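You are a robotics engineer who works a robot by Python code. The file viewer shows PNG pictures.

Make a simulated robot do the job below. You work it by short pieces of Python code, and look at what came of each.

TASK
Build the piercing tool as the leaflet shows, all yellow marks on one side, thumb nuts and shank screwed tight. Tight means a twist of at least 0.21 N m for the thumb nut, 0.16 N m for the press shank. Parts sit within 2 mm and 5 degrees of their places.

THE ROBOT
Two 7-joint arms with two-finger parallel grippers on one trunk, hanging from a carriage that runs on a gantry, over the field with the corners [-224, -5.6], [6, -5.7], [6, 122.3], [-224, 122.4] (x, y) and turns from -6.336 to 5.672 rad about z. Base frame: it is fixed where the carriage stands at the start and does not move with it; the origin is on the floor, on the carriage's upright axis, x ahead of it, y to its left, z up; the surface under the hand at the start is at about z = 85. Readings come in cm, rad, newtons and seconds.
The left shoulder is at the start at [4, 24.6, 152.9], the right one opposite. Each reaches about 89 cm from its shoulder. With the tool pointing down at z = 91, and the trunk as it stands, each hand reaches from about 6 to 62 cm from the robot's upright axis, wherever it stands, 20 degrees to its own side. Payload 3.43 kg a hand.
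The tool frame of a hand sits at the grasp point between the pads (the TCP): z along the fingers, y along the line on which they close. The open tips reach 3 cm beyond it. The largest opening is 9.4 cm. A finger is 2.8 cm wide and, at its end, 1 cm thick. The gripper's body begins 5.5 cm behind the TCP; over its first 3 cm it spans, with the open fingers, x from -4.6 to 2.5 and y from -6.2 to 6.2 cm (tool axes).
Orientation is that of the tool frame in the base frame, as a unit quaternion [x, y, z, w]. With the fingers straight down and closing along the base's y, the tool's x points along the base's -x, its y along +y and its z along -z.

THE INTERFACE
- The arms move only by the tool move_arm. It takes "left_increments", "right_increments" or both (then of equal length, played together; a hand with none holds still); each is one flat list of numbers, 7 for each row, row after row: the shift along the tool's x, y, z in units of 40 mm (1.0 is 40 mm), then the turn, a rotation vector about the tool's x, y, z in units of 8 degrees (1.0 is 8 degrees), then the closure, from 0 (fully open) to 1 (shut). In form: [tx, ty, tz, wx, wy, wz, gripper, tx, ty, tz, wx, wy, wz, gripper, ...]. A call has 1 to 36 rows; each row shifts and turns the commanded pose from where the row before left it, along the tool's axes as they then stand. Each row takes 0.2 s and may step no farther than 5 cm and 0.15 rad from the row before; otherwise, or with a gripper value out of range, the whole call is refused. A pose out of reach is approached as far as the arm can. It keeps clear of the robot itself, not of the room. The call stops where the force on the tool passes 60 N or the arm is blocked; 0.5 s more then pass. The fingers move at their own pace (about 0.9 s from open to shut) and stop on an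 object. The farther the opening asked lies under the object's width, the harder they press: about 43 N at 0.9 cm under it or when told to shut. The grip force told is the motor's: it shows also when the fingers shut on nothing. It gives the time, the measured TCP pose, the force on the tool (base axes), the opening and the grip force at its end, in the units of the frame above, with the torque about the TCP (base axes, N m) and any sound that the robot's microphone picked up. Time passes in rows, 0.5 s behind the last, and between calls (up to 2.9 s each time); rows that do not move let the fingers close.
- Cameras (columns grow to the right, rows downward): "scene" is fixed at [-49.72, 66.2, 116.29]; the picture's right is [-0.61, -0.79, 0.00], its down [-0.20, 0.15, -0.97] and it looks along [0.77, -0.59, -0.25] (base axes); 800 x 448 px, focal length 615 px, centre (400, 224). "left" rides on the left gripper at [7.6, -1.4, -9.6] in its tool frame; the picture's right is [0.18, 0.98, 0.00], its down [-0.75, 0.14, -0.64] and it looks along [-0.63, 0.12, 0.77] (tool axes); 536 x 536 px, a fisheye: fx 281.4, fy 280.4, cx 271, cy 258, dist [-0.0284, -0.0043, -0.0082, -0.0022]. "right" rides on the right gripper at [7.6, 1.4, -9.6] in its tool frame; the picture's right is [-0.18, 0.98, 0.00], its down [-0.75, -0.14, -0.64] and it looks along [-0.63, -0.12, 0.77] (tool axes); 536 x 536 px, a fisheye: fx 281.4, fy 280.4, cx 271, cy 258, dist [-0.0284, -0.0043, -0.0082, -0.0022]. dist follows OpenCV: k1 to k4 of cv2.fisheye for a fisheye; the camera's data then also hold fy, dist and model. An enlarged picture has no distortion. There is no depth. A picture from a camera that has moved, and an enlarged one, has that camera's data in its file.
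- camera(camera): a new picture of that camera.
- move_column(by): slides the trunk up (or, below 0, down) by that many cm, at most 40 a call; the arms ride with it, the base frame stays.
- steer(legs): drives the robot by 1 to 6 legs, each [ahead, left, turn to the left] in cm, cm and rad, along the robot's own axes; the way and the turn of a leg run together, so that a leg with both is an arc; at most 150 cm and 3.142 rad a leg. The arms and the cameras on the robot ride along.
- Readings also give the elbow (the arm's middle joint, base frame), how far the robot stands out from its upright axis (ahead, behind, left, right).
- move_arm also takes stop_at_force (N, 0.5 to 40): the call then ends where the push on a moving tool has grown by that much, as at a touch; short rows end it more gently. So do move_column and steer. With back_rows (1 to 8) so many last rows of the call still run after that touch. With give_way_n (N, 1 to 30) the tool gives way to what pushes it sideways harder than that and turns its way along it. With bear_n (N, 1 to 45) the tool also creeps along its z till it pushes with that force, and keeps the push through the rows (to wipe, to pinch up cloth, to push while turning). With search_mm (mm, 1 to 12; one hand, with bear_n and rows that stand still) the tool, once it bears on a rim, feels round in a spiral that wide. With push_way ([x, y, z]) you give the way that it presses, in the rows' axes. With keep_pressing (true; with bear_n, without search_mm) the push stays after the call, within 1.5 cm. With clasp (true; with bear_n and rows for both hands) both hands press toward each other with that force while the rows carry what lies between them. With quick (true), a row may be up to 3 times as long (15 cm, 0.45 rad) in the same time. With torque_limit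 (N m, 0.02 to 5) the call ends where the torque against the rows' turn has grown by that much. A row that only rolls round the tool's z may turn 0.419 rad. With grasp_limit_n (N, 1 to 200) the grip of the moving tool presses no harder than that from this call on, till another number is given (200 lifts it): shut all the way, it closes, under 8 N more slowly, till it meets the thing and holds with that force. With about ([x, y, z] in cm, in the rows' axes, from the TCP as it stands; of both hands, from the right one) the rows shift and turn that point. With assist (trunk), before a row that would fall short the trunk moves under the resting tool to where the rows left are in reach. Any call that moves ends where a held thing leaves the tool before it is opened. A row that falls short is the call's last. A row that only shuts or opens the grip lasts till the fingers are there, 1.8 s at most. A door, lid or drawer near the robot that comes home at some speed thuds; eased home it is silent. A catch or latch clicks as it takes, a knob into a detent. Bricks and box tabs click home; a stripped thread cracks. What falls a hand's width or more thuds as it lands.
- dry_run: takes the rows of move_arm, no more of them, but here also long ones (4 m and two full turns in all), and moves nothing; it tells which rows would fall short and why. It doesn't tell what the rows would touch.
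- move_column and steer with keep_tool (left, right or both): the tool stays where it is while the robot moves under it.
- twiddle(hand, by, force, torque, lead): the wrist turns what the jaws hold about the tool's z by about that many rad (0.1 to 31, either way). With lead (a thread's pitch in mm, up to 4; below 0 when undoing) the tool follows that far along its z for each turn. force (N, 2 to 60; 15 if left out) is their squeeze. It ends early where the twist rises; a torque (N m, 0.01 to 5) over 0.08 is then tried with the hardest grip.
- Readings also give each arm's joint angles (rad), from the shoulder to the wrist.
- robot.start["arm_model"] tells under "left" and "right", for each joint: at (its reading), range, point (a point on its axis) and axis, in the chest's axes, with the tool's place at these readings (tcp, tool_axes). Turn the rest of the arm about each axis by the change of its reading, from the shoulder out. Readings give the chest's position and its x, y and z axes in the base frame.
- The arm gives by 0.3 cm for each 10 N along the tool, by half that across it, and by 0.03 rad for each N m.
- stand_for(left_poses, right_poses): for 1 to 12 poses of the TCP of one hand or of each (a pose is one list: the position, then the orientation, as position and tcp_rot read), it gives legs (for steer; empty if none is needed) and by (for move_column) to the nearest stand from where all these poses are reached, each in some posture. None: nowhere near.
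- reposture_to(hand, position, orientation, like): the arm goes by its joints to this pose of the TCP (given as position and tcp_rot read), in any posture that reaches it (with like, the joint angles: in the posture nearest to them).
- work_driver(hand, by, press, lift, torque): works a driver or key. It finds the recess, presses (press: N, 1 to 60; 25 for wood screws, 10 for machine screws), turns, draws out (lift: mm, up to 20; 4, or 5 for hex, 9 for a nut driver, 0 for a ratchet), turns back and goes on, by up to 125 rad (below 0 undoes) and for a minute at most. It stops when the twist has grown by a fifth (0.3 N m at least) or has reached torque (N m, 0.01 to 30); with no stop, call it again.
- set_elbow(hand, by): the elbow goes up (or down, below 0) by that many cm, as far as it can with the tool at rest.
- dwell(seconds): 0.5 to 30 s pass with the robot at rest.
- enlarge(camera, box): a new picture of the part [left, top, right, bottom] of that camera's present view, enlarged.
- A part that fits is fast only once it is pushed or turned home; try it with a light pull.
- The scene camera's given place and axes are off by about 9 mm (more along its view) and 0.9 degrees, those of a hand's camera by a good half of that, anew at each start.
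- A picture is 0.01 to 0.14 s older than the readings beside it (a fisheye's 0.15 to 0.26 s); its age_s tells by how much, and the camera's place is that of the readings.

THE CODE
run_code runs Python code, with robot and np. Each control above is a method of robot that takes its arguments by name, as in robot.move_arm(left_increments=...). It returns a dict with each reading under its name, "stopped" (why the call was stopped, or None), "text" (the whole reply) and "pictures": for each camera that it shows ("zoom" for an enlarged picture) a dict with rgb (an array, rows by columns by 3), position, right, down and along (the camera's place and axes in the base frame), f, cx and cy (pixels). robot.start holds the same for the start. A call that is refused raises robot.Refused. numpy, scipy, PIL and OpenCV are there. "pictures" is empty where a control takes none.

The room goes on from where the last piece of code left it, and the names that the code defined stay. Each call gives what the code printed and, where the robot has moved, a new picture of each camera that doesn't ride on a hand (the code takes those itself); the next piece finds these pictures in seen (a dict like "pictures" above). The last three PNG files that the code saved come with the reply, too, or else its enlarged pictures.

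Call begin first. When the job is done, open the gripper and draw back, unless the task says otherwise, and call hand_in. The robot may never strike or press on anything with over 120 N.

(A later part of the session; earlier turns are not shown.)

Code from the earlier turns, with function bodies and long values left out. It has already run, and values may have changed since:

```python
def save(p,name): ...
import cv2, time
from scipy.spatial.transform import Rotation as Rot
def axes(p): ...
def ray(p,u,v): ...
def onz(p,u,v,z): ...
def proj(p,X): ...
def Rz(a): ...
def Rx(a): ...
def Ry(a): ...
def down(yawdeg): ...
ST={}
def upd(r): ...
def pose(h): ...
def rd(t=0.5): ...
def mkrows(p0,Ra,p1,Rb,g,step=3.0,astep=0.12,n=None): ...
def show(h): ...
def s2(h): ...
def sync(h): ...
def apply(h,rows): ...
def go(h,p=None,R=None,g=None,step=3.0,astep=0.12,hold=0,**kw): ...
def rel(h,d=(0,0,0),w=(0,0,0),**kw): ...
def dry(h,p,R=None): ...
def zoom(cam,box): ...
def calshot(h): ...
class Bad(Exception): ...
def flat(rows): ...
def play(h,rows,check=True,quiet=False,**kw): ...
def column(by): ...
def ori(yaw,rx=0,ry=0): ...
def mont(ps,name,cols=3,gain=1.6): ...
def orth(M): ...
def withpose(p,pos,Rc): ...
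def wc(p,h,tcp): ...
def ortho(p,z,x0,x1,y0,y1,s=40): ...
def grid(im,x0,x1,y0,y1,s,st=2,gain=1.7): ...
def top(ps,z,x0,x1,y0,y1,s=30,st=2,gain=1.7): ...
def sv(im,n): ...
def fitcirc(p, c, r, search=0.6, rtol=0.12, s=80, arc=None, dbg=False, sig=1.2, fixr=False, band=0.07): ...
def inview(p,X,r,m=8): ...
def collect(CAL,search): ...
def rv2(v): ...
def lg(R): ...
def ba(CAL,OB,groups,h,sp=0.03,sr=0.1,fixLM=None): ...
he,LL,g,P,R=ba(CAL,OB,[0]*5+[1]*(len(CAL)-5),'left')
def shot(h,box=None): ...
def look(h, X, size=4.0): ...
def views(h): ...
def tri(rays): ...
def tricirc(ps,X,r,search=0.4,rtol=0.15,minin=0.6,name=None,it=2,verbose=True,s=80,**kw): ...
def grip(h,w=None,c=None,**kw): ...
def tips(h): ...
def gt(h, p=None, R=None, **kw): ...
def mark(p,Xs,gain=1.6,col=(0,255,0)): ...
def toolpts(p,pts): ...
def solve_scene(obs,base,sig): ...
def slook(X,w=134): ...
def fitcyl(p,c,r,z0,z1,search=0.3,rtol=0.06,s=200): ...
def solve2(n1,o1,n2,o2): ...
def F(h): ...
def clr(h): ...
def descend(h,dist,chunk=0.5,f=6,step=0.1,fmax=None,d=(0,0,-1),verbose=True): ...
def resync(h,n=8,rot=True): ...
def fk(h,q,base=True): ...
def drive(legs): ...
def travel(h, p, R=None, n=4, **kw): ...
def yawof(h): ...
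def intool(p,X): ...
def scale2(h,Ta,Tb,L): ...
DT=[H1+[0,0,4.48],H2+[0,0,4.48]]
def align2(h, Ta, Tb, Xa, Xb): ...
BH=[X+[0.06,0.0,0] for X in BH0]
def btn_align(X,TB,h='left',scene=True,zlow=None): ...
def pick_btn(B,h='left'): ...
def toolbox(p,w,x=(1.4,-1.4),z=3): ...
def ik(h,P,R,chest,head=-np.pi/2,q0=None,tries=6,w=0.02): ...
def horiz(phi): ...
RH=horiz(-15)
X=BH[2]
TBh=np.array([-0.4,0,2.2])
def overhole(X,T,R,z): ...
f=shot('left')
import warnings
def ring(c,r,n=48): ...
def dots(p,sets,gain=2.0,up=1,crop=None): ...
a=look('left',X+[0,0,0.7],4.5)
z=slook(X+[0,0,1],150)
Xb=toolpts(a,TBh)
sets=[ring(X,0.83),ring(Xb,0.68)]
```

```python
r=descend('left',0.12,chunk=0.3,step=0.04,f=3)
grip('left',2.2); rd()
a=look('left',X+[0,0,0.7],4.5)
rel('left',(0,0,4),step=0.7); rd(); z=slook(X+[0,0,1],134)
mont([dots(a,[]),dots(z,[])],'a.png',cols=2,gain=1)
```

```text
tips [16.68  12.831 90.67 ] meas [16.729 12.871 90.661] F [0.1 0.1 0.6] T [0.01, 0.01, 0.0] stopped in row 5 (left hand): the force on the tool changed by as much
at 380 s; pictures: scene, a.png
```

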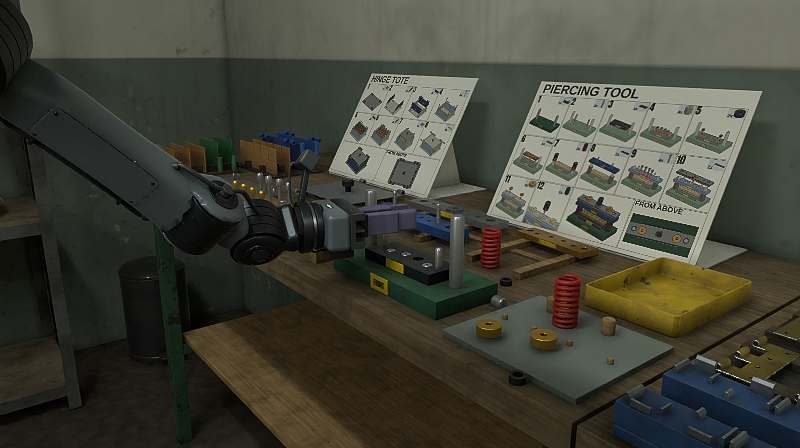

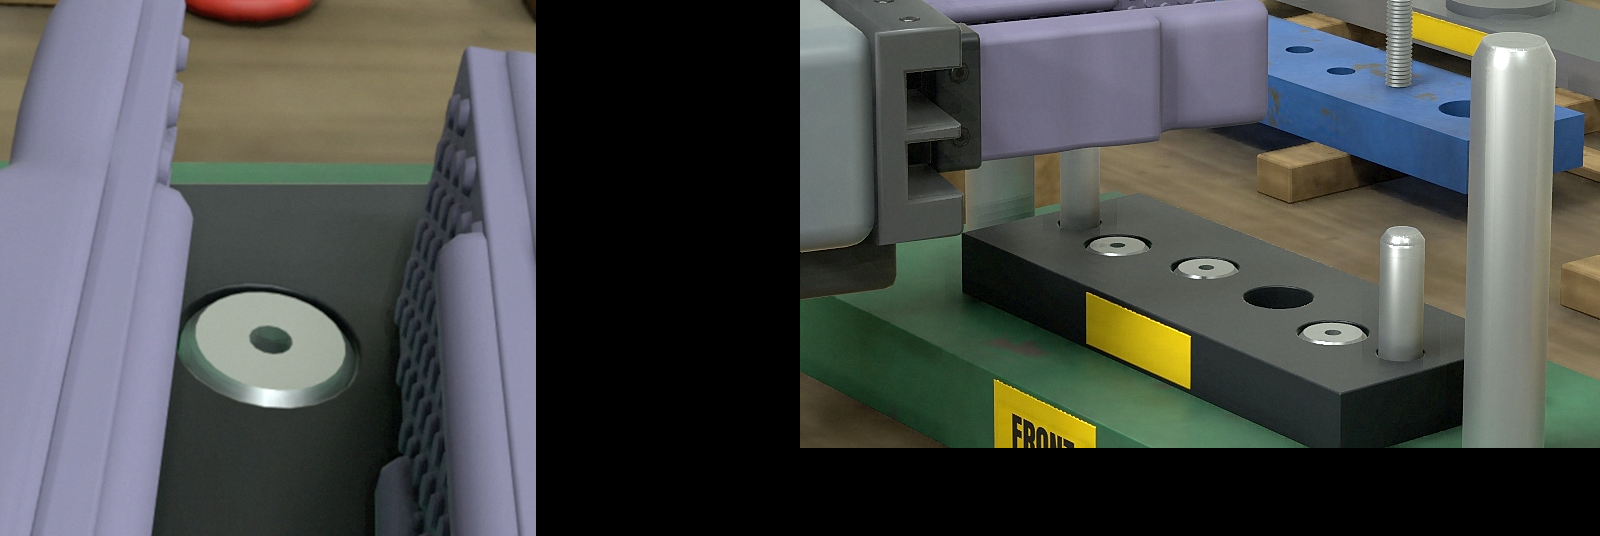

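```python
go('left',(17.5,20,98)); column(9); go('left',(17,22,106),ori(-160,-45)); show('left')
r=drive([[16,0,0]]); show('left')
gt('left',(8,6,100),down(-180)); show('left')
travel('left',(1.75,10.1,99),down(-180),n=3); travel('left',(1.75,10.1,93),n=3); resync('left',6); gt('left',(1.75,10.1,92),down(-180)); rd(); show('left')
u2=look('left',[1.8,10.1,85.8],8)
sv(top([u2],85.82,-2,6,6,14,s=90,st=1),'a.png')
z=slook(np.array([3,11,91]),180); save(z,'b.png')
```

```text
left p [ 17.05  21.97 106.03] ypr [-165.659  -14.042   43.339] F [0.5, 0.5, 0.4] T [0.0, 0.02, -0.02] w 2.18 gf 0.1 j [-0.518, 0.332, 0.218, 1.963, -0.358, -0.628, -0.733]
None [-19.96, 46.18, -1.58] [-20.09, 46.07, 155.19]
left p [ 16.78   5.93 105.99] ypr [-165.726  -13.897   43.366] F [0.3, 0.2, 1.1] T [-0.04, 0.01, -0.01] w 2.18 gf 0.1 j [-0.518, 0.332, 0.218, 1.963, -0.358, -0.627, -0.735]
left p [  8.1    6.05 102.94] ypr [-180.       0.115    0.229] F [0.0, 0.5, -0.7] T [0.04, -0.01, -0.02] w 2.18 gf 0.0 j [0.424, 0.749, -0.74, 1.616, -1.456, -0.744, 0.49]
resync [ 0.058  0.093 -0.052] [-0.21  -0.038 -0.115] 6
left p [ 1.74  9.91 95.  ] ypr [179.886   0.229   0.114] F [1.4, -0.9, -0.3] T [-0.02, 0.03, 0.03] w 2.18 gf 0.0 j [0.52, 0.698, -1.175, 1.541, -1.1, -0.716, 0.513]
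at 396 s; pictures: scene, a.png, b.png
```

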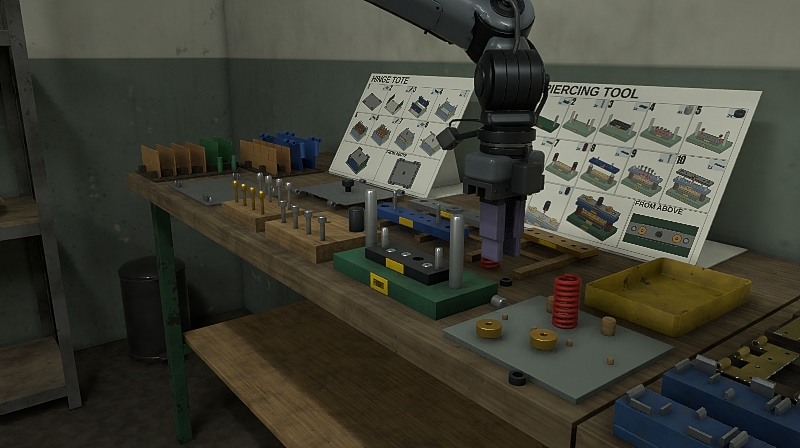

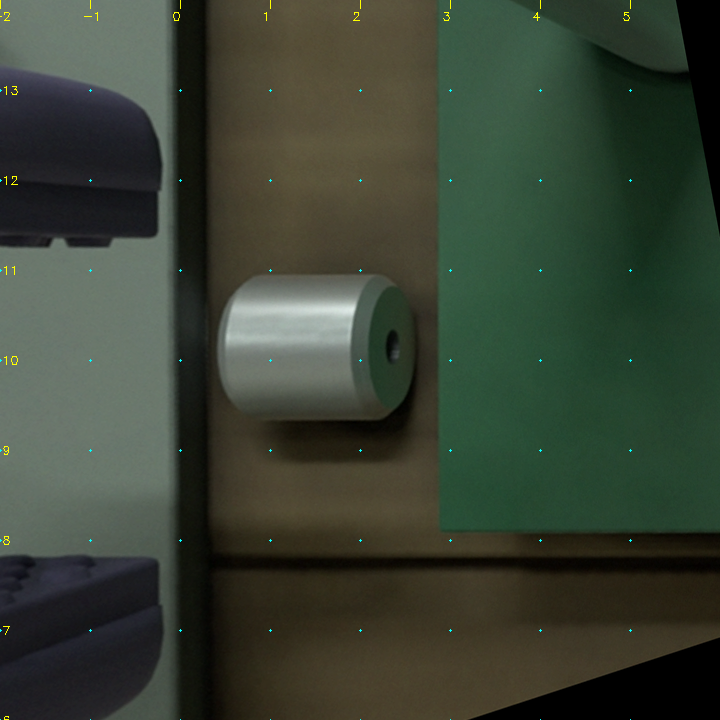

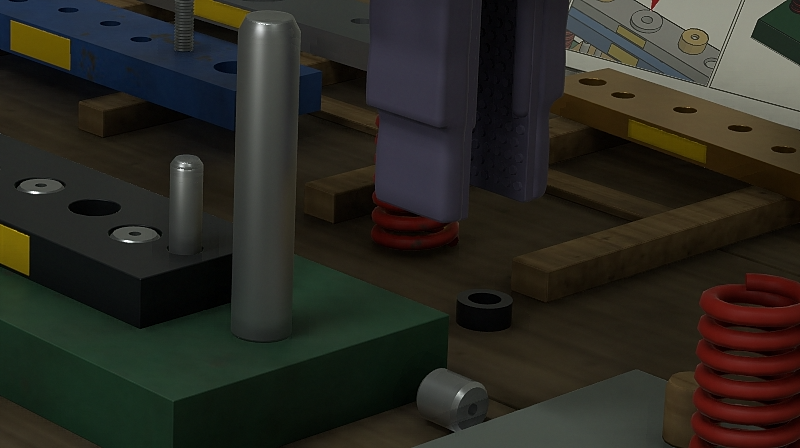

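```python
grip('left',2.5)
gt('left',(1.68,10.15,90),stop_at_force=4); r=descend('left',2.0,chunk=1.0,step=0.25,f=4); rd()
z=slook(np.array([3,11,92]),200); u=look('left',[1.8,10.1,85.8],8); mont([top([u],85.82,-2,6,6,14,s=67,st=1),dots(z,[])],'a.png',cols=2,gain=1); show('left')
```

```text
tips [ 1.68 10.15 89.  ] meas [ 1.668 10.088 89.04 ] F [ 0.2  0.2 -0.3] T [0.03, 0.0, 0.01] 
  tips [ 1.68 10.15 88.  ] meas [ 1.672 10.062 87.98 ] F [-0.6  0.5 -0.7] T [-0.01, 0.01, 0.0] 
left p [ 1.71 10.03 90.99] ypr [179.886  -0.229  -0.114] F [0.5, -0.2, 0.3] T [0.03, -0.02, 0.02] w 2.49 gf 0.1 j [0.499, 0.651, -1.21, 1.41, -0.972, -0.682, 0.391]
at 401 s; pictures: scene, a.png
```

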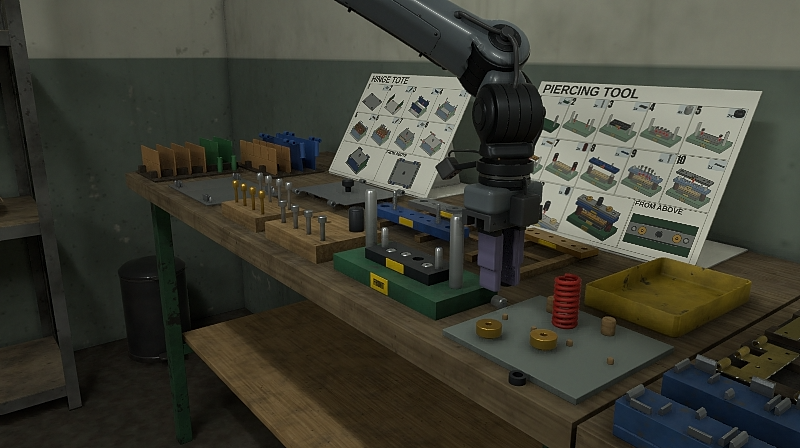

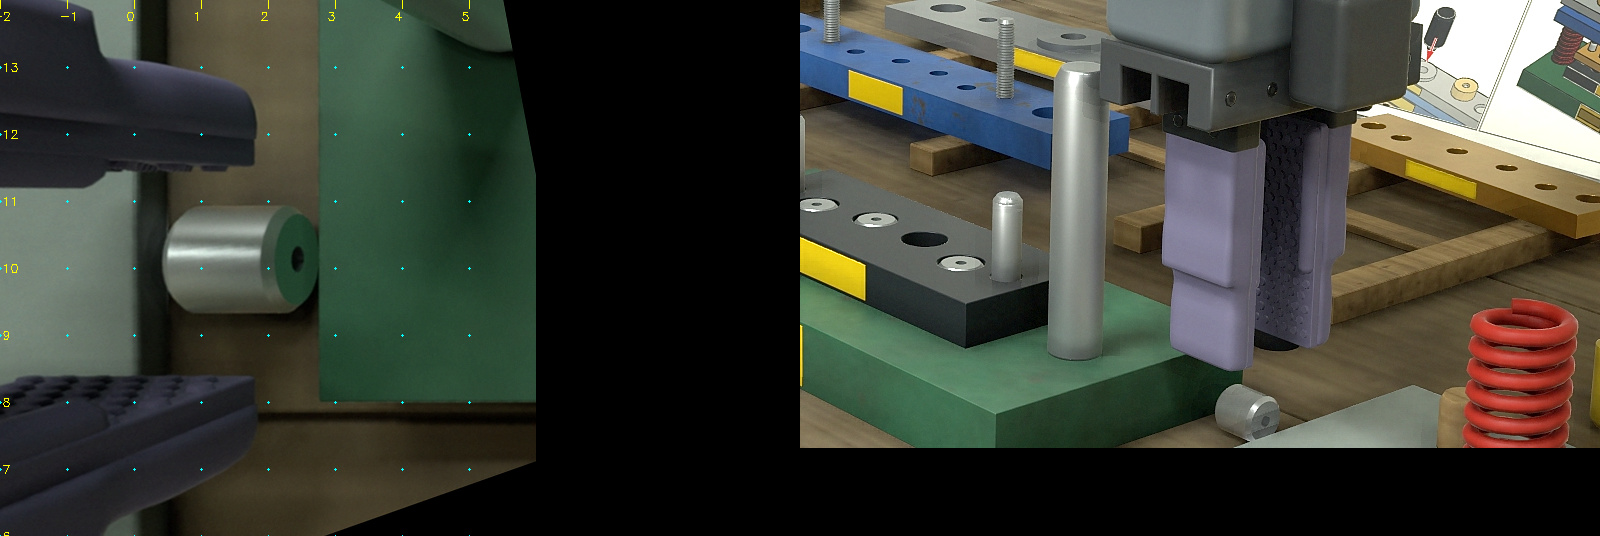

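```python
rel('left',(0.03,0,0)); r=descend('left',2.75,chunk=0.95,step=0.15,f=3.5)
if tips('left')[2]<85.45:
    grip('left',0,grasp_limit_n=25); rd(); show('left')
    rel('left',(0,0,2.0),step=0.5,stop_at_force=6); a=look('left',tips('left'),5)
    r=rel('left',(0,-10.5,0),step=1.0,stop_at_force=6); show('left')
    b=look('left',tips('left'),8); z=slook(tips('left'),160); mont([dots(a,[]),dots(b,[]),dots(z,[])[:,130:666]],'a.png',gain=1)
```

```text
tips [ 1.71 10.15 87.05] meas [ 1.548 10.122 87.04 ] F [0.5 0.6 0.3] T [0.04, -0.03, 0.0] 
  tips [ 1.71 10.15 86.1 ] meas [ 1.728 10.222 86.09 ] F [0.  0.5 0.6] T [-0.04, 0.0, 0.01] 
  tips [ 1.71 10.15 85.25] meas [ 1.718 10.162 85.29 ] F [-0.6 -1.   0.3] T [0.01, -0.02, 0.05] 
left p [ 1.73 10.16 88.28] ypr [179.886  -0.229  -0.229] F [0.8, -0.2, -0.3] T [0.02, -0.01, -0.04] w 1.49 gf 22.2 j [0.489, 0.607, -1.239, 1.304, -0.883, -0.654, 0.309]
left p [ 1.81 -0.35 90.2 ] ypr [179.886  -0.344  -0.343] F [0.6, 2.0, -0.6] T [0.01, 0.01, -0.02] w 1.49 gf 21.5 j [0.674, 0.44, -1.189, 0.949, -0.983, -0.553, 0.188]
at 415 s; pictures: scene, a.png
```

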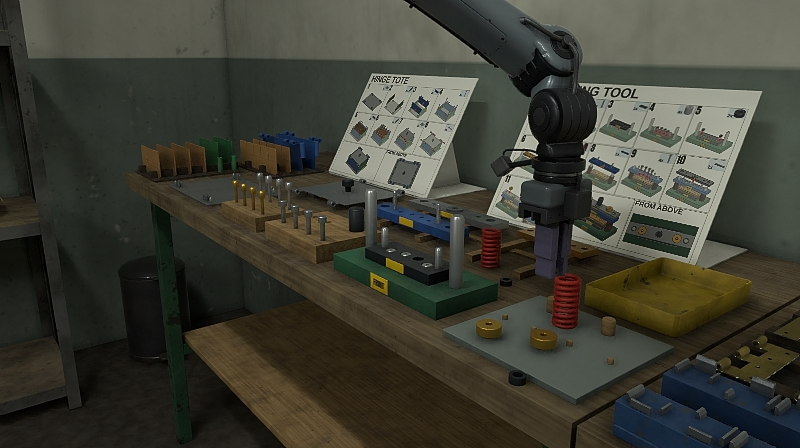

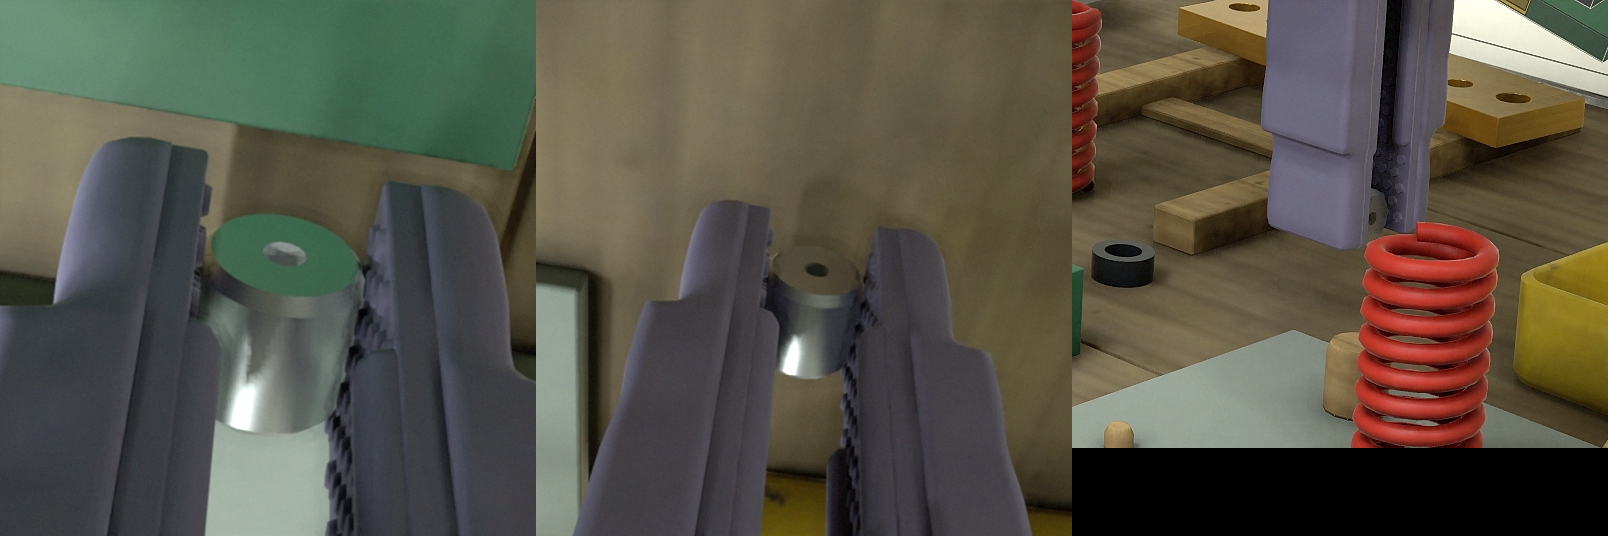

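```python
descend('left',1.5,chunk=1.5,step=0.3,f=4); r=descend('left',0.8,chunk=0.8,step=0.05,f=3)
grip('left',2.0); rd()
a=look('left',tips('left'),5)
def face_in_tool(p,u,v,zt):
    d=p['tcp'][1].T@ray(p,u,v); o=intool(p,p['position']); return o+d*(zt-o[2])/d[2]
rel('left',(1.15,0,0),step=0.3,stop_at_force=4); rd()
b=look('left',tips('left'),5); Xb=toolpts(b,TBh)
mont([dots(a,[]),dots(b,[Xb])],'a.png',gain=1,cols=2); show('left')
```

```text
tips [ 1.71 -0.35 85.75] meas [ 1.852 -0.282 85.73 ] F [ 0.5 -0.2 -0.7] T [-0.03, -0.02, -0.03] 
  tips [ 1.71 -0.35 85.29] meas [ 1.612 -0.322 85.29 ] F [-0.8 -0.5  0.6] T [0.02, 0.02, -0.01] stopped in row 10 (left hand): the force on the tool changed by as muc
left p [ 2.87 -0.33 88.36] ypr [179.886  -0.344  -0.229] F [-0.6, 0.5, -0.2] T [0.01, -0.02, -0.01] w 2.03 gf 0.1 j [0.667, 0.417, -1.206, 0.859, -0.922, -0.51, 0.12]
at 422 s; pictures: scene, a.png
```

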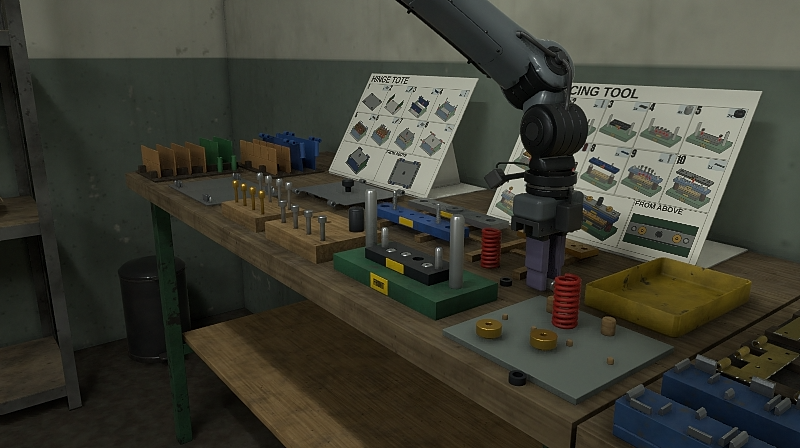

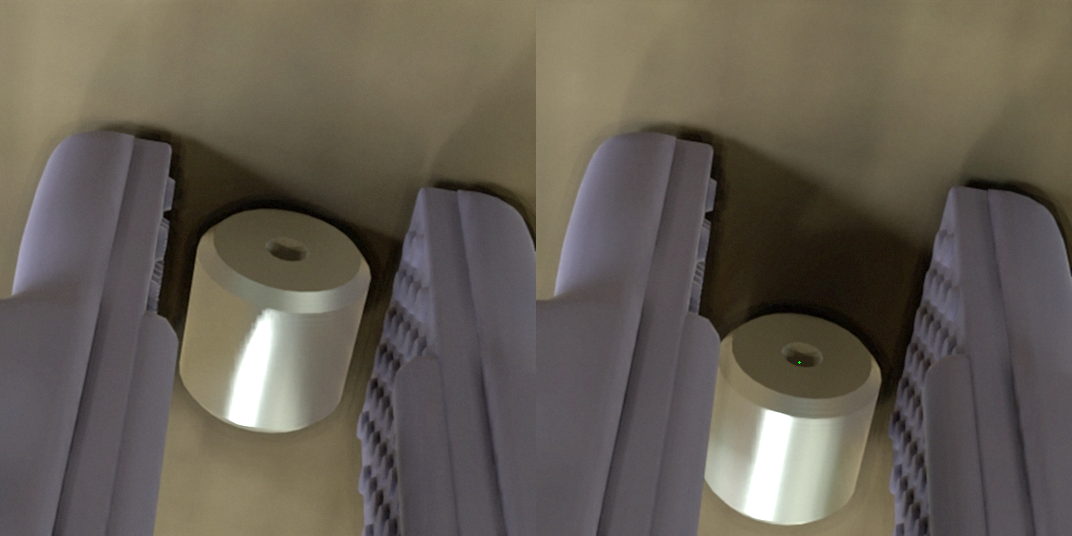

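```python
r=descend('left',0.1,step=0.05,f=3); grip('left',0,grasp_limit_n=25); rd(); show('left')
rel('left',(0,0,3),step=0.7); a=look('left',tips('left'),5)
gt('left',(2.9,0,101)); gt('left',(10,4,103),ori(-160,-25)); go('left',(17,6,106),ori(-160,-45)); show('left')
r=drive([[-16,0,0]])
go('left',(17.5,20,107),RH); column(-9)
X=BH[1]
for zz in (97,96,95,94): go('left',overhole(X,TBh,RH,zz),RH)
resync('left',5); go('left',overhole(X,TBh,RH,93.5),RH); rd(); show('left')
b=look('left',X+[0,0,2],7); z=slook(X+[0,0,2.5]); Xb=toolpts(b,TBh)
sets=[ring(X,0.83),ring(Xb,0.68),ring(Xb-[0,0,1.48],0.8)]
mont([dots(a,[toolpts(a,TBh)]),dots(b,sets),dots(z,sets[::2],up=2,crop=(X+[0,0,1.5],268))],'a.png',cols=3,gain=1)
```

```text
tips [ 2.86 -0.35 85.19] meas [ 2.962 -0.248 85.03 ] F [-0.3 -0.3  0.7] T [0.01, 0.0, -0.04] 
left p [ 2.98 -0.26 88.03] ypr [179.886  -0.344  -0.229] F [-1.3, 0.1, -0.5] T [-0.01, -0.02, 0.0] w 1.48 gf 25.6 j [0.667, 0.414, -1.206, 0.853, -0.92, -0.508, 0.117]
left p [ 17.     6.02 106.04] ypr [-165.374  -13.785   42.603] F [-0.2, -0.1, 0.1] T [0.01, 0.0, 0.0] w 1.48 gf 25.4 j [0.264, 1.304, -1.304, 1.969, 0.314, -0.623, 0.101]
None [-19.66, 61.89, -1.585] [-19.93, 62.12, 155.15]
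resync [ 0.023  0.052 -0.038] [-0.1   -0.056 -0.077] 5
left p [14.78 15.62 93.47] ypr [-142.555   89.919  142.555] F [-0.1, 0.8, -0.5] T [0.02, 0.0, -0.01] w 1.48 gf 25.0 j [0.236, 0.768, -1.452, 1.082, 1.162, 0.218, -1.901]
at 442 s; pictures: scene, a.png
```

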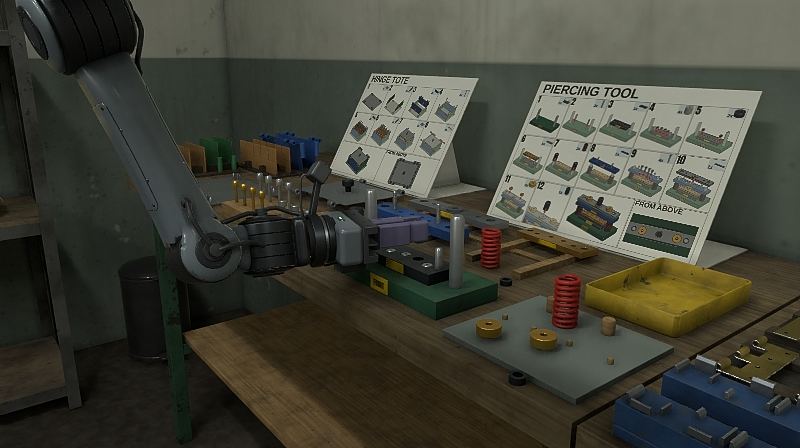

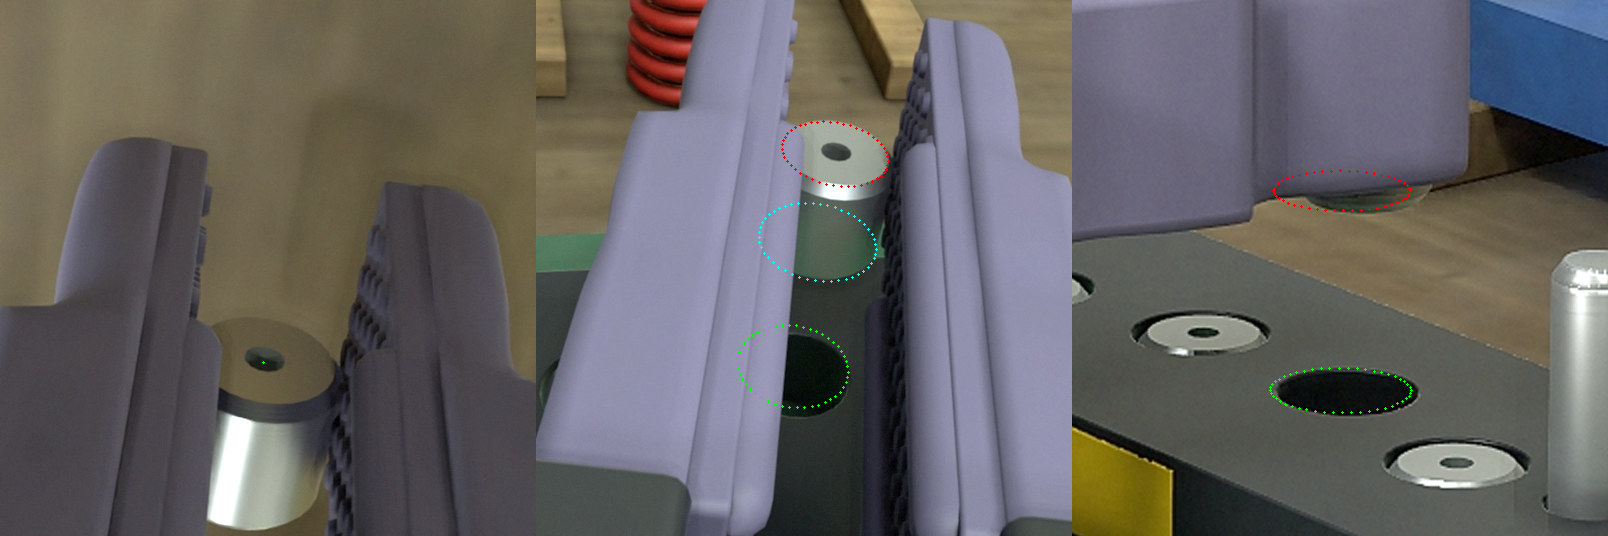

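```python
rel('left',(0.03,0.19,0)); r=descend('left',2.0,chunk=1.0,step=0.25,f=4); rd()
a=look('left',X+[0,0,0.7],4.5); z=slook(X+[0,0,1]); Xb=toolpts(a,TBh+[0,0,0.03])
sets=[ring(X,0.83),ring(Xb,0.68),ring(Xb-[0,0,1.48],0.8),ring(X+[0,0,0.4],0.8)]
mont([dots(a,sets[:3]),dots(z,sets[::3],up=3,crop=(X+[0,0,0.5],268))],'a.png',cols=2,gain=1); print(Xb-X)
```

```text
tips [13.955 12.977 92.5  ] meas [13.985 13.015 92.506] F [-0.2  0.1 -0.6] T [0.0, 0.01, 0.03] 
  tips [13.955 12.977 91.5  ] meas [14.08  13.003 91.56 ] F [0.6 0.3 0.3] T [0.02, 0.0, 0.0] 
[0.022 0.161 1.945]
at 446 s; pictures: scene, a.png
```

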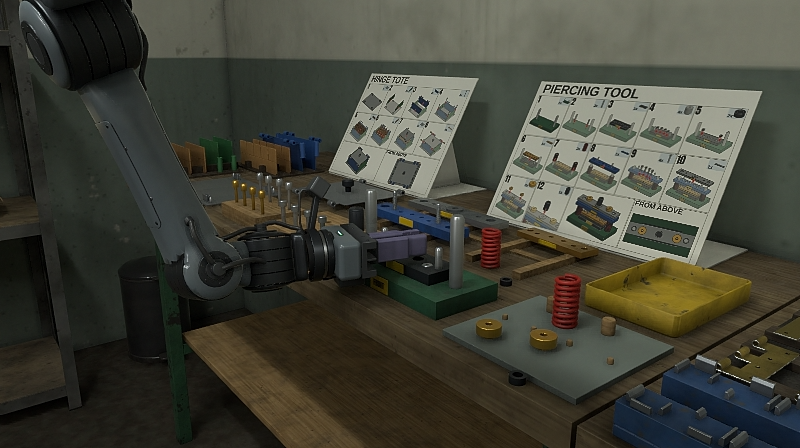

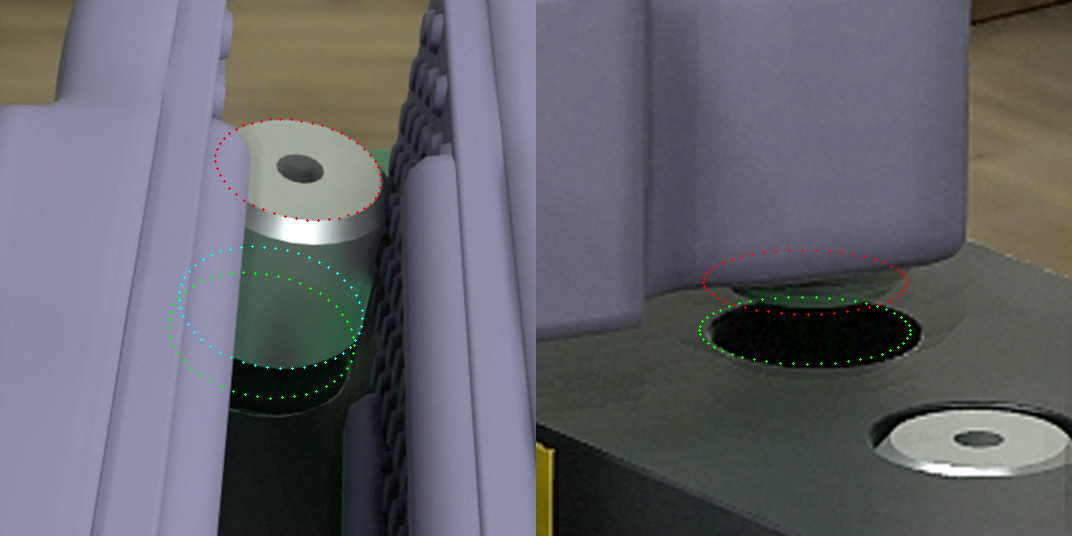

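```python
r=descend('left',0.85,chunk=0.3,step=0.06,f=3.5); rd()
a=look('left',X+[0,0,0.7],4.5)
if tips('left')[2]<90.8:
    grip('left',2.2); rd(); b=look('left',X+[0,0,0.7],4.5)
    rel('left',(0,0,4),step=0.7); rd()
z=slook(X+[0,0,1],134)
mont([dots(a,[]),dots(z,[])],'a.png',cols=2,gain=1)
```

```text
tips [13.955 12.977 91.2  ] meas [13.981 12.923 91.306] F [-0.1  0.  -0.5] T [-0.02, 0.02, -0.04] 
  tips [13.955 12.977 90.9  ] meas [14.058 12.864 90.923] F [-0.1  0.  -0.9] T [0.0, 0.0, 0.03] 
  tips [13.955 12.977 90.65 ] meas [13.988 12.954 90.627] F [ 1.6  0.  -0.6] T [0.02, 0.0, 0.0]
at 454 s; pictures: scene, a.png
```

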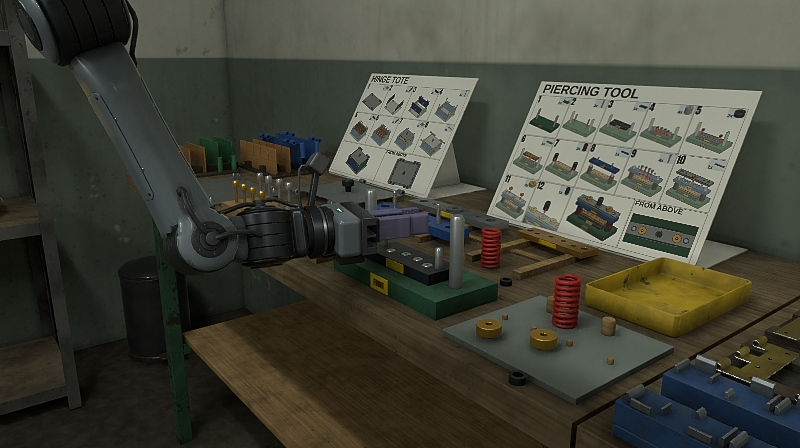

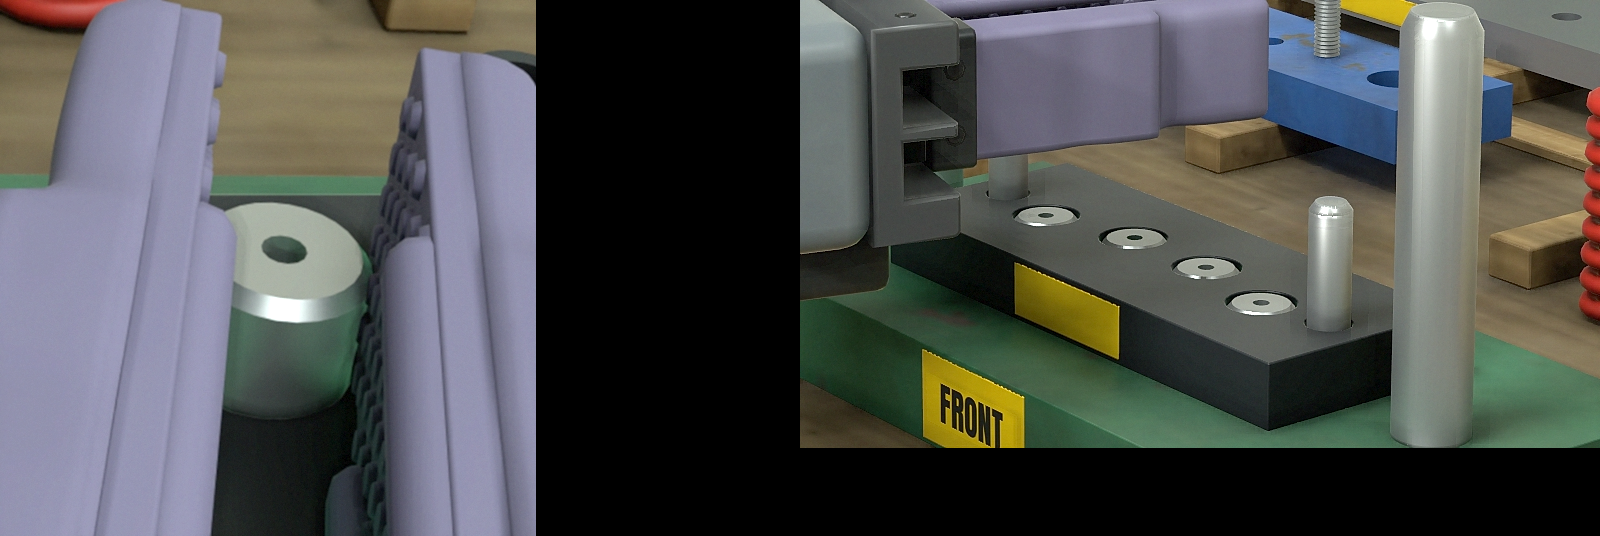

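```python
go('left',(17.5,20,98)); column(9); go('left',(17,22,107),ori(-160,-45)); go('left',(12,24,109),ori(-90,-30)); show('left')
def plain(p,yaw=-90):
    r=upd(robot.reposture_to(hand='left',position=list(map(float,p)),orientation=Rot.from_matrix(down(yaw)).as_quat().tolist(),like=[-0.1,0.1,-0.15,1.8,0.0,-1.7,0.1])); rd(); sync('left'); clr('left'); show('left')
try: plain((8,22,108))
except robot.Refused as e: print(e)
r=drive([[20,0,0]])
grip('left',2.6)
travel('left',(6.85,3.1,100),down(-90),n=2); travel('left',(6.85,3.1,92),n=4); resync('left',6); gt('left',(6.85,3.1,88),down(-90)); rd(); show('left')
SP1=LL['sp'].copy()
a=look('left',SP1,5); o=fitcirc(a,SP1,0.535,search=0.35,band=0.05); o2=fitcirc(a,SP1,0.9,search=0.35,band=0.05,rtol=0.05); print(o,o2); sv(dots(a,[ring(o['c'],0.535),ring(o2['c'],0.9)]),'a.png')
```

```text
left p [ 11.97  23.87 109.11] ypr [-89.409 -29.997  -0.326] F [0.4, 1.0, -0.7] T [0.0, -0.04, 0.02] w 2.16 gf 0.2 j [0.133, 1.244, -0.857, 2.138, -0.442, -0.838, 1.707]
it found no way there; nothing moved
None [-20.39, 41.59, -1.58] [-20.06, 41.67, 154.96]
resync [0.016 0.233 0.059] [0.09  0.056 0.148] 6
left p [ 6.65  3.03 90.88] ypr [-89.838   0.081  -0.081] F [0.5, -0.2, 0.2] T [0.02, -0.01, 0.01] w 2.58 gf 0.1 j [0.497, 0.691, -1.129, 1.323, -0.969, -0.621, 1.829]
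{'c': array([ 6.955,  3.091, 85.87 ]), 'r': np.float64(0.5366049903642999), 'inl': np.float64(0.875), 'score': np.float64(0.628698762629935)} {'c': array([ 6.901,  3.463, 85.87 ]), 'r': np.float64(0.8811682779586751), 'inl': np.float64(0.5555555555555556), 'score': np.float64(0.5872528332331103)}
at 474 s; pictures: scene, a.png
```

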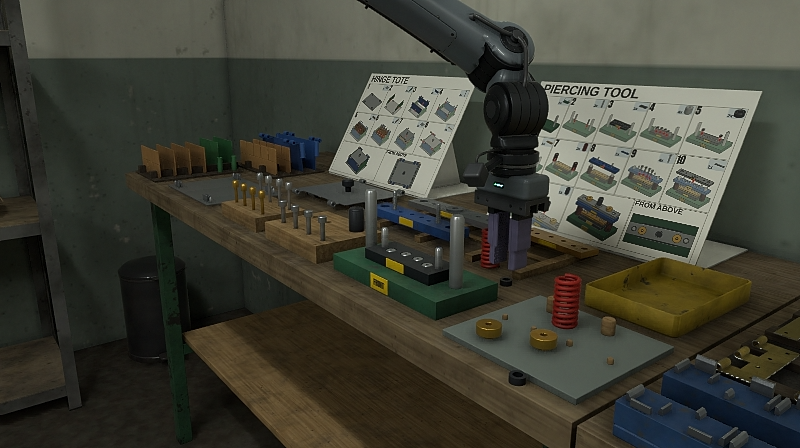

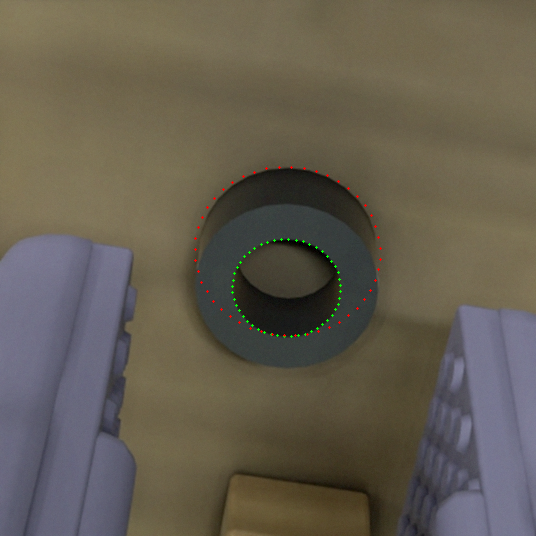

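```python
def pick_sp(c,zt=85.25,h='left'):
    gt(h,(c[0],c[1],86.8)); r=descend(h,86.8-zt,chunk=2,step=0.2,f=4)
    grip(h,0,grasp_limit_n=20); rd(); show(h)
    a=look(h,c,4); o=fitcirc(a,c,0.535,search=0.25,band=0.05); T=intool(a,o['c']); print(o,T)
    rel(h,(0,0,2.5),step=0.6); rd(); b=look(h,tips(h),5); mont([dots(a,[ring(o['c'],0.535)]),dots(b,[ring(toolpts(b,T),0.535)])],'a.png',cols=2,gain=1)
    return T
TS=pick_sp(o['c'])
gt('left',(10,4,95)); gt('left',(11,6,100),down(-180)); X=DT[0]
travel('left',(X[0],X[1],98),n=2); gt('left',(X[0],X[1],95.5)); rd(); show('left')
def sp_align(X,T,h='left'):
    rd(); b=look(h,X+[0,0,1.2],5); Xs=toolpts(b,T)
    od=fitcirc(b,X,0.33,search=0.35,s=120,band=0.04,rtol=0.15); os_=fitcirc(b,Xs,0.535,search=0.15,band=0.05)
    e=od['c'][:2]-os_['c'][:2]; print('hand: dowel-spacer',e,od['inl'],od['r'],os_['inl'])
    z=slook(X+[0,0,1]); t=tips(h)[2]; sd=fitcyl(z,X,0.5,90.3,91.6); ss=fitcyl(z,Xs,0.9,t-0.2,t+0.0,search=0.35); es=(sd['pt']-ss['pt'])@sd['n']; print('scene',es,'hand gives',e@sd['n'],sd['dia'],ss['dia'])
    mont([dots(b,[ring(od['c'],od['r']),ring(os_['c'],0.535)]),dots(z,[ring([*sd['pt'],91.8],0.5),ring([*ss['pt'],t-0.23],0.9)],up=2,crop=(X+[0,0,0.5],268))],'b.png',cols=2,gain=1)
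    return e,es,sd['n']
e,es,n=sp_align(X,TS)
```

```text
tips [ 6.955  3.091 85.25 ] meas [ 6.876  3.044 85.23 ] F [-0.4  0.2  0.5] T [-0.03, 0.01, -0.03] 
left p [ 6.88  3.04 88.23] ypr [-89.838   0.081  -0.081] F [0.3, -0.5, -0.4] T [0.0, 0.0, 0.0] w 1.66 gf 20.6 j [0.487, 0.644, -1.152, 1.215, -0.888, -0.593, 1.751]
{'c': array([ 6.973,  3.019, 85.87 ]), 'r': np.float64(0.5382543050533845), 'inl': np.float64(0.9027777777777778), 'score': np.float64(0.6312586691431723)} [-0.072  0.019  2.38 ]
left p [ 9.28 13.92 98.33] ypr [180.      0.     -0.229] F [0.7, 0.6, -0.4] T [-0.01, -0.01, 0.0] w 1.66 gf 20.2 j [0.525, 1.042, -1.344, 1.881, -0.972, -0.649, 0.583]
hand: dowel-spacer [0.118 0.061] 0.5972222222222222 0.3418497858949237 0.9027777777777778
scene 0.10654594838545049 hand gives 0.1240776858321228 1.0099795960568414 1.7198872954337758
at 488 s; pictures: scene, a.png, b.png
```

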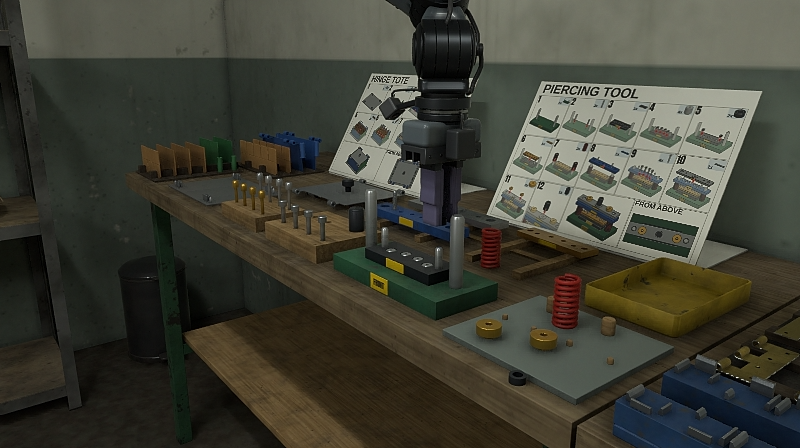

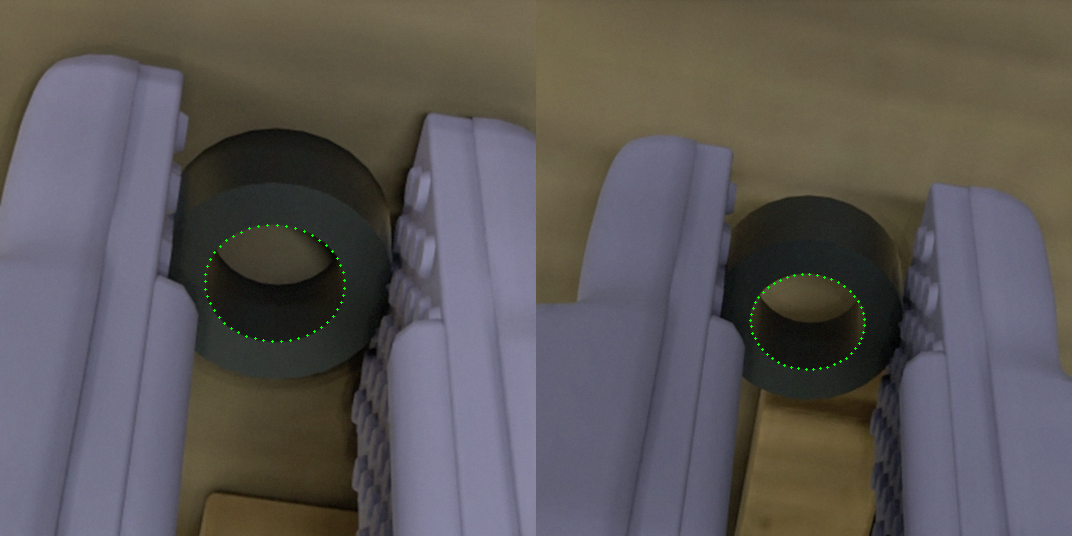

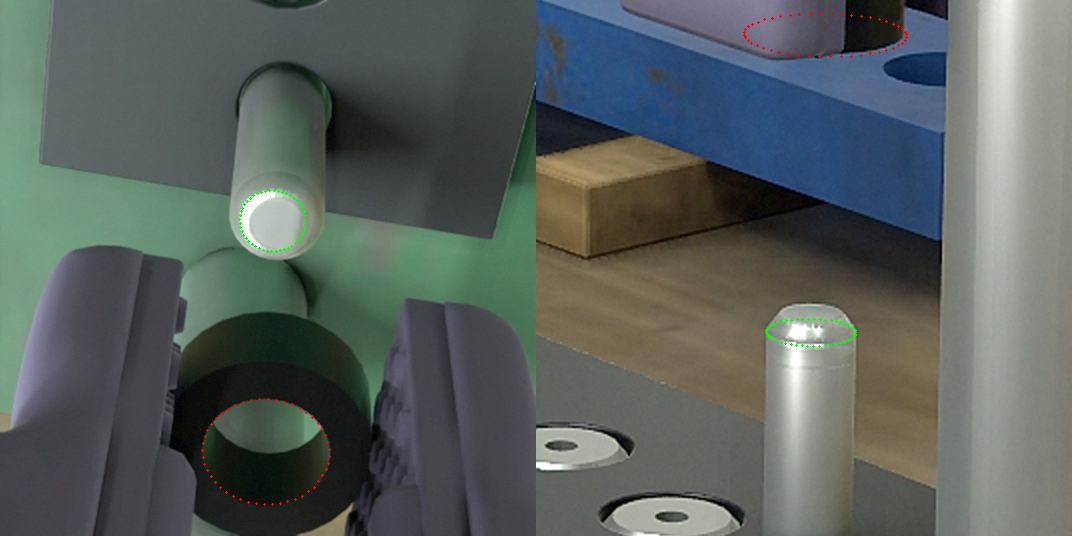

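```python
rel('left',(0.10,0.04,-2),step=0.7); descend('left',1.1,chunk=1.1,step=0.2,f=3.5); rd()
b=look('left',X,4); Xs=toolpts(b,TS); z=slook(X)
mont([dots(b,[ring([Xs[0],Xs[1],92.03],0.3),ring(Xs,0.535)]),dots(z,[],up=2,crop=(X,268))],'b.png',cols=2,gain=1)
r=descend('left',3.3,chunk=0.55,step=0.1,f=5)
z=slook(X-[0,0,1]); sv(dots(z,[]),'c.png')
```

```text
tips [ 9.469 13.885 92.4  ] meas [ 9.3   13.852 92.21 ] F [-0.6  0.   0.3] T [0.03, 0.0, 0.0] 
  tips [ 9.469 13.885 91.85 ] meas [ 9.39  13.842 91.89 ] F [ 0.4 -0.8  0.1] T [0.01, 0.02, 0.01] 
  tips [ 9.469 13.885 91.3  ] meas [ 9.41  13.852 91.41 ] F [0.9 0.1 0.9] T [0.02, -0.02, 0.03] 
  tips [ 9.469 13.885 90.75 ] meas [ 9.45  13.842 90.82 ] F [-0.2 -0.9  0.3] T [0.01, 0.02, -0.02] 
  tips [ 9.469 13.885 90.2  ] meas [ 9.32  13.882 90.2  ] F [0.2 0.1 0.7] T [0.02, -0.04, 0.01] 
  tips [ 9.469 13.885 89.65 ] meas [ 9.38  13.832 89.75 ] F [-0.1 -0.6 -0.1] T [0.01, 0.02, -0.02] 
  tips [ 9.469 13.885 89.1  ] meas [ 9.48  13.752 89.36 ] F [0.3 0.5 2.7] T [-0.03, -0.02, -0.01]
at 502 s; pictures: scene, b.png, c.png
```

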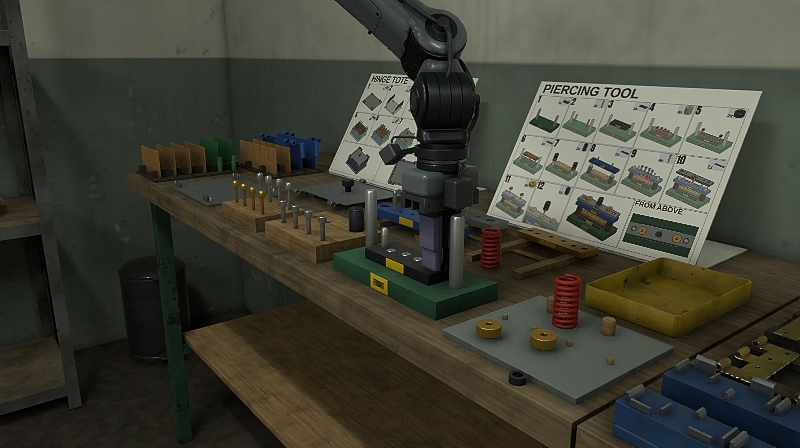

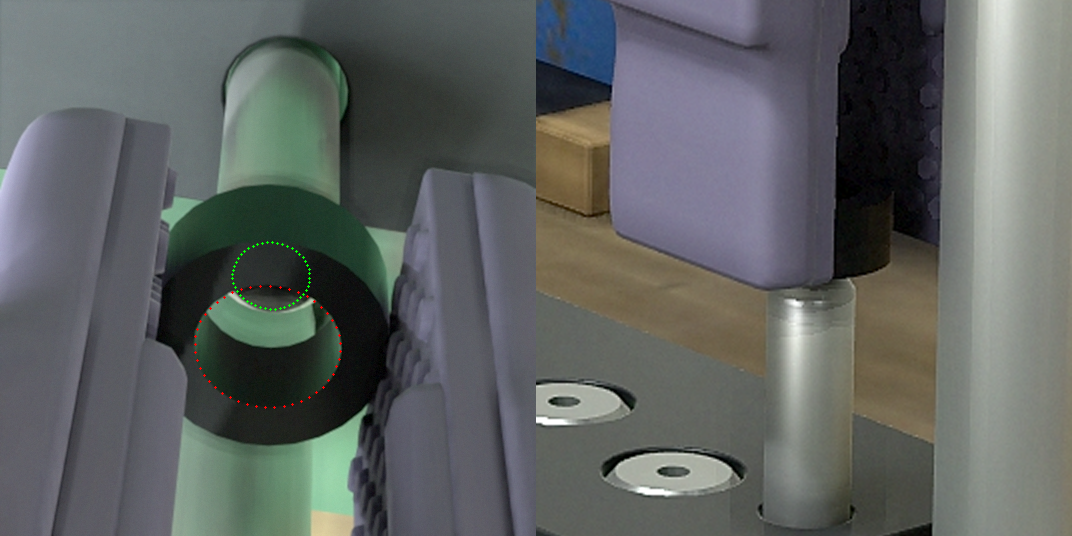

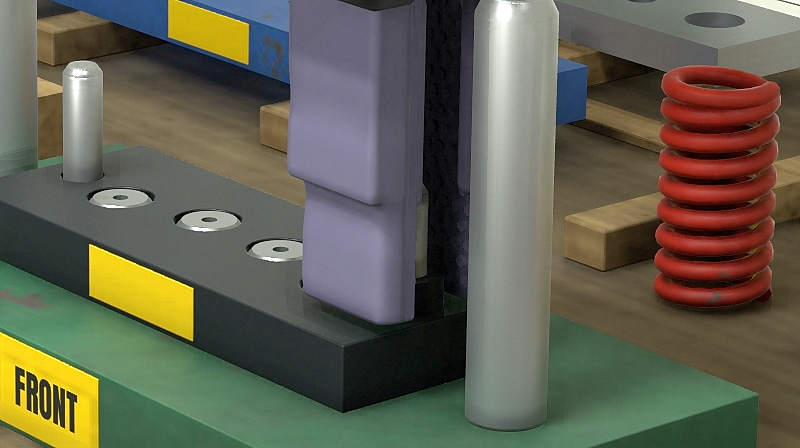

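```python
rel('left',(0,0,0.15)); grip('left',2.6); rel('left',(0,0,4),step=1); z=slook(X-[0,0,1]); sv(dots(z,[]),'c.png')
gt('left',(9.5,13.9,100)); gt('left',(2,9,100),down(-130)); show('left')
r=upd(robot.set_elbow(hand='left',by=-12)); show('left'); print(ST['left_elbow'],[l for l in r['text'].split('\n') if 'reach' in l])
try: plain((0,10,104))
except robot.Refused as e: print(e)
```

```text
left p [  1.97   9.06 103.1 ] ypr [-130.098    0.       0.   ] F [0.1, 0.5, 0.0] T [0.03, 0.02, 0.03] w 2.56 gf 0.1 j [0.665, 0.834, -1.283, 1.881, -1.306, -0.67, 1.747]
left p [  1.99   9.03 103.12] ypr [-130.202   -0.152    0.056] F [-0.7, 0.8, -0.5] T [-0.01, -0.04, 0.01] w 2.56 gf 0.1 j [0.449, 0.773, -0.979, 1.862, -1.452, -0.771, 1.681]
[25.66, 24.22, 132.14] ['left hand out of reach, approached as far as the arm can: row 1']
left p [  0.04   9.96 103.95] ypr [-90.162   0.162   0.162] F [0.4, 0.3, 0.1] T [-0.02, -0.01, 0.0] w 2.56 gf 0.0 j [-0.328, 0.084, -0.188, 2.018, 0.119, -1.684, 0.096]
at 512 s; pictures: scene, c.png
```

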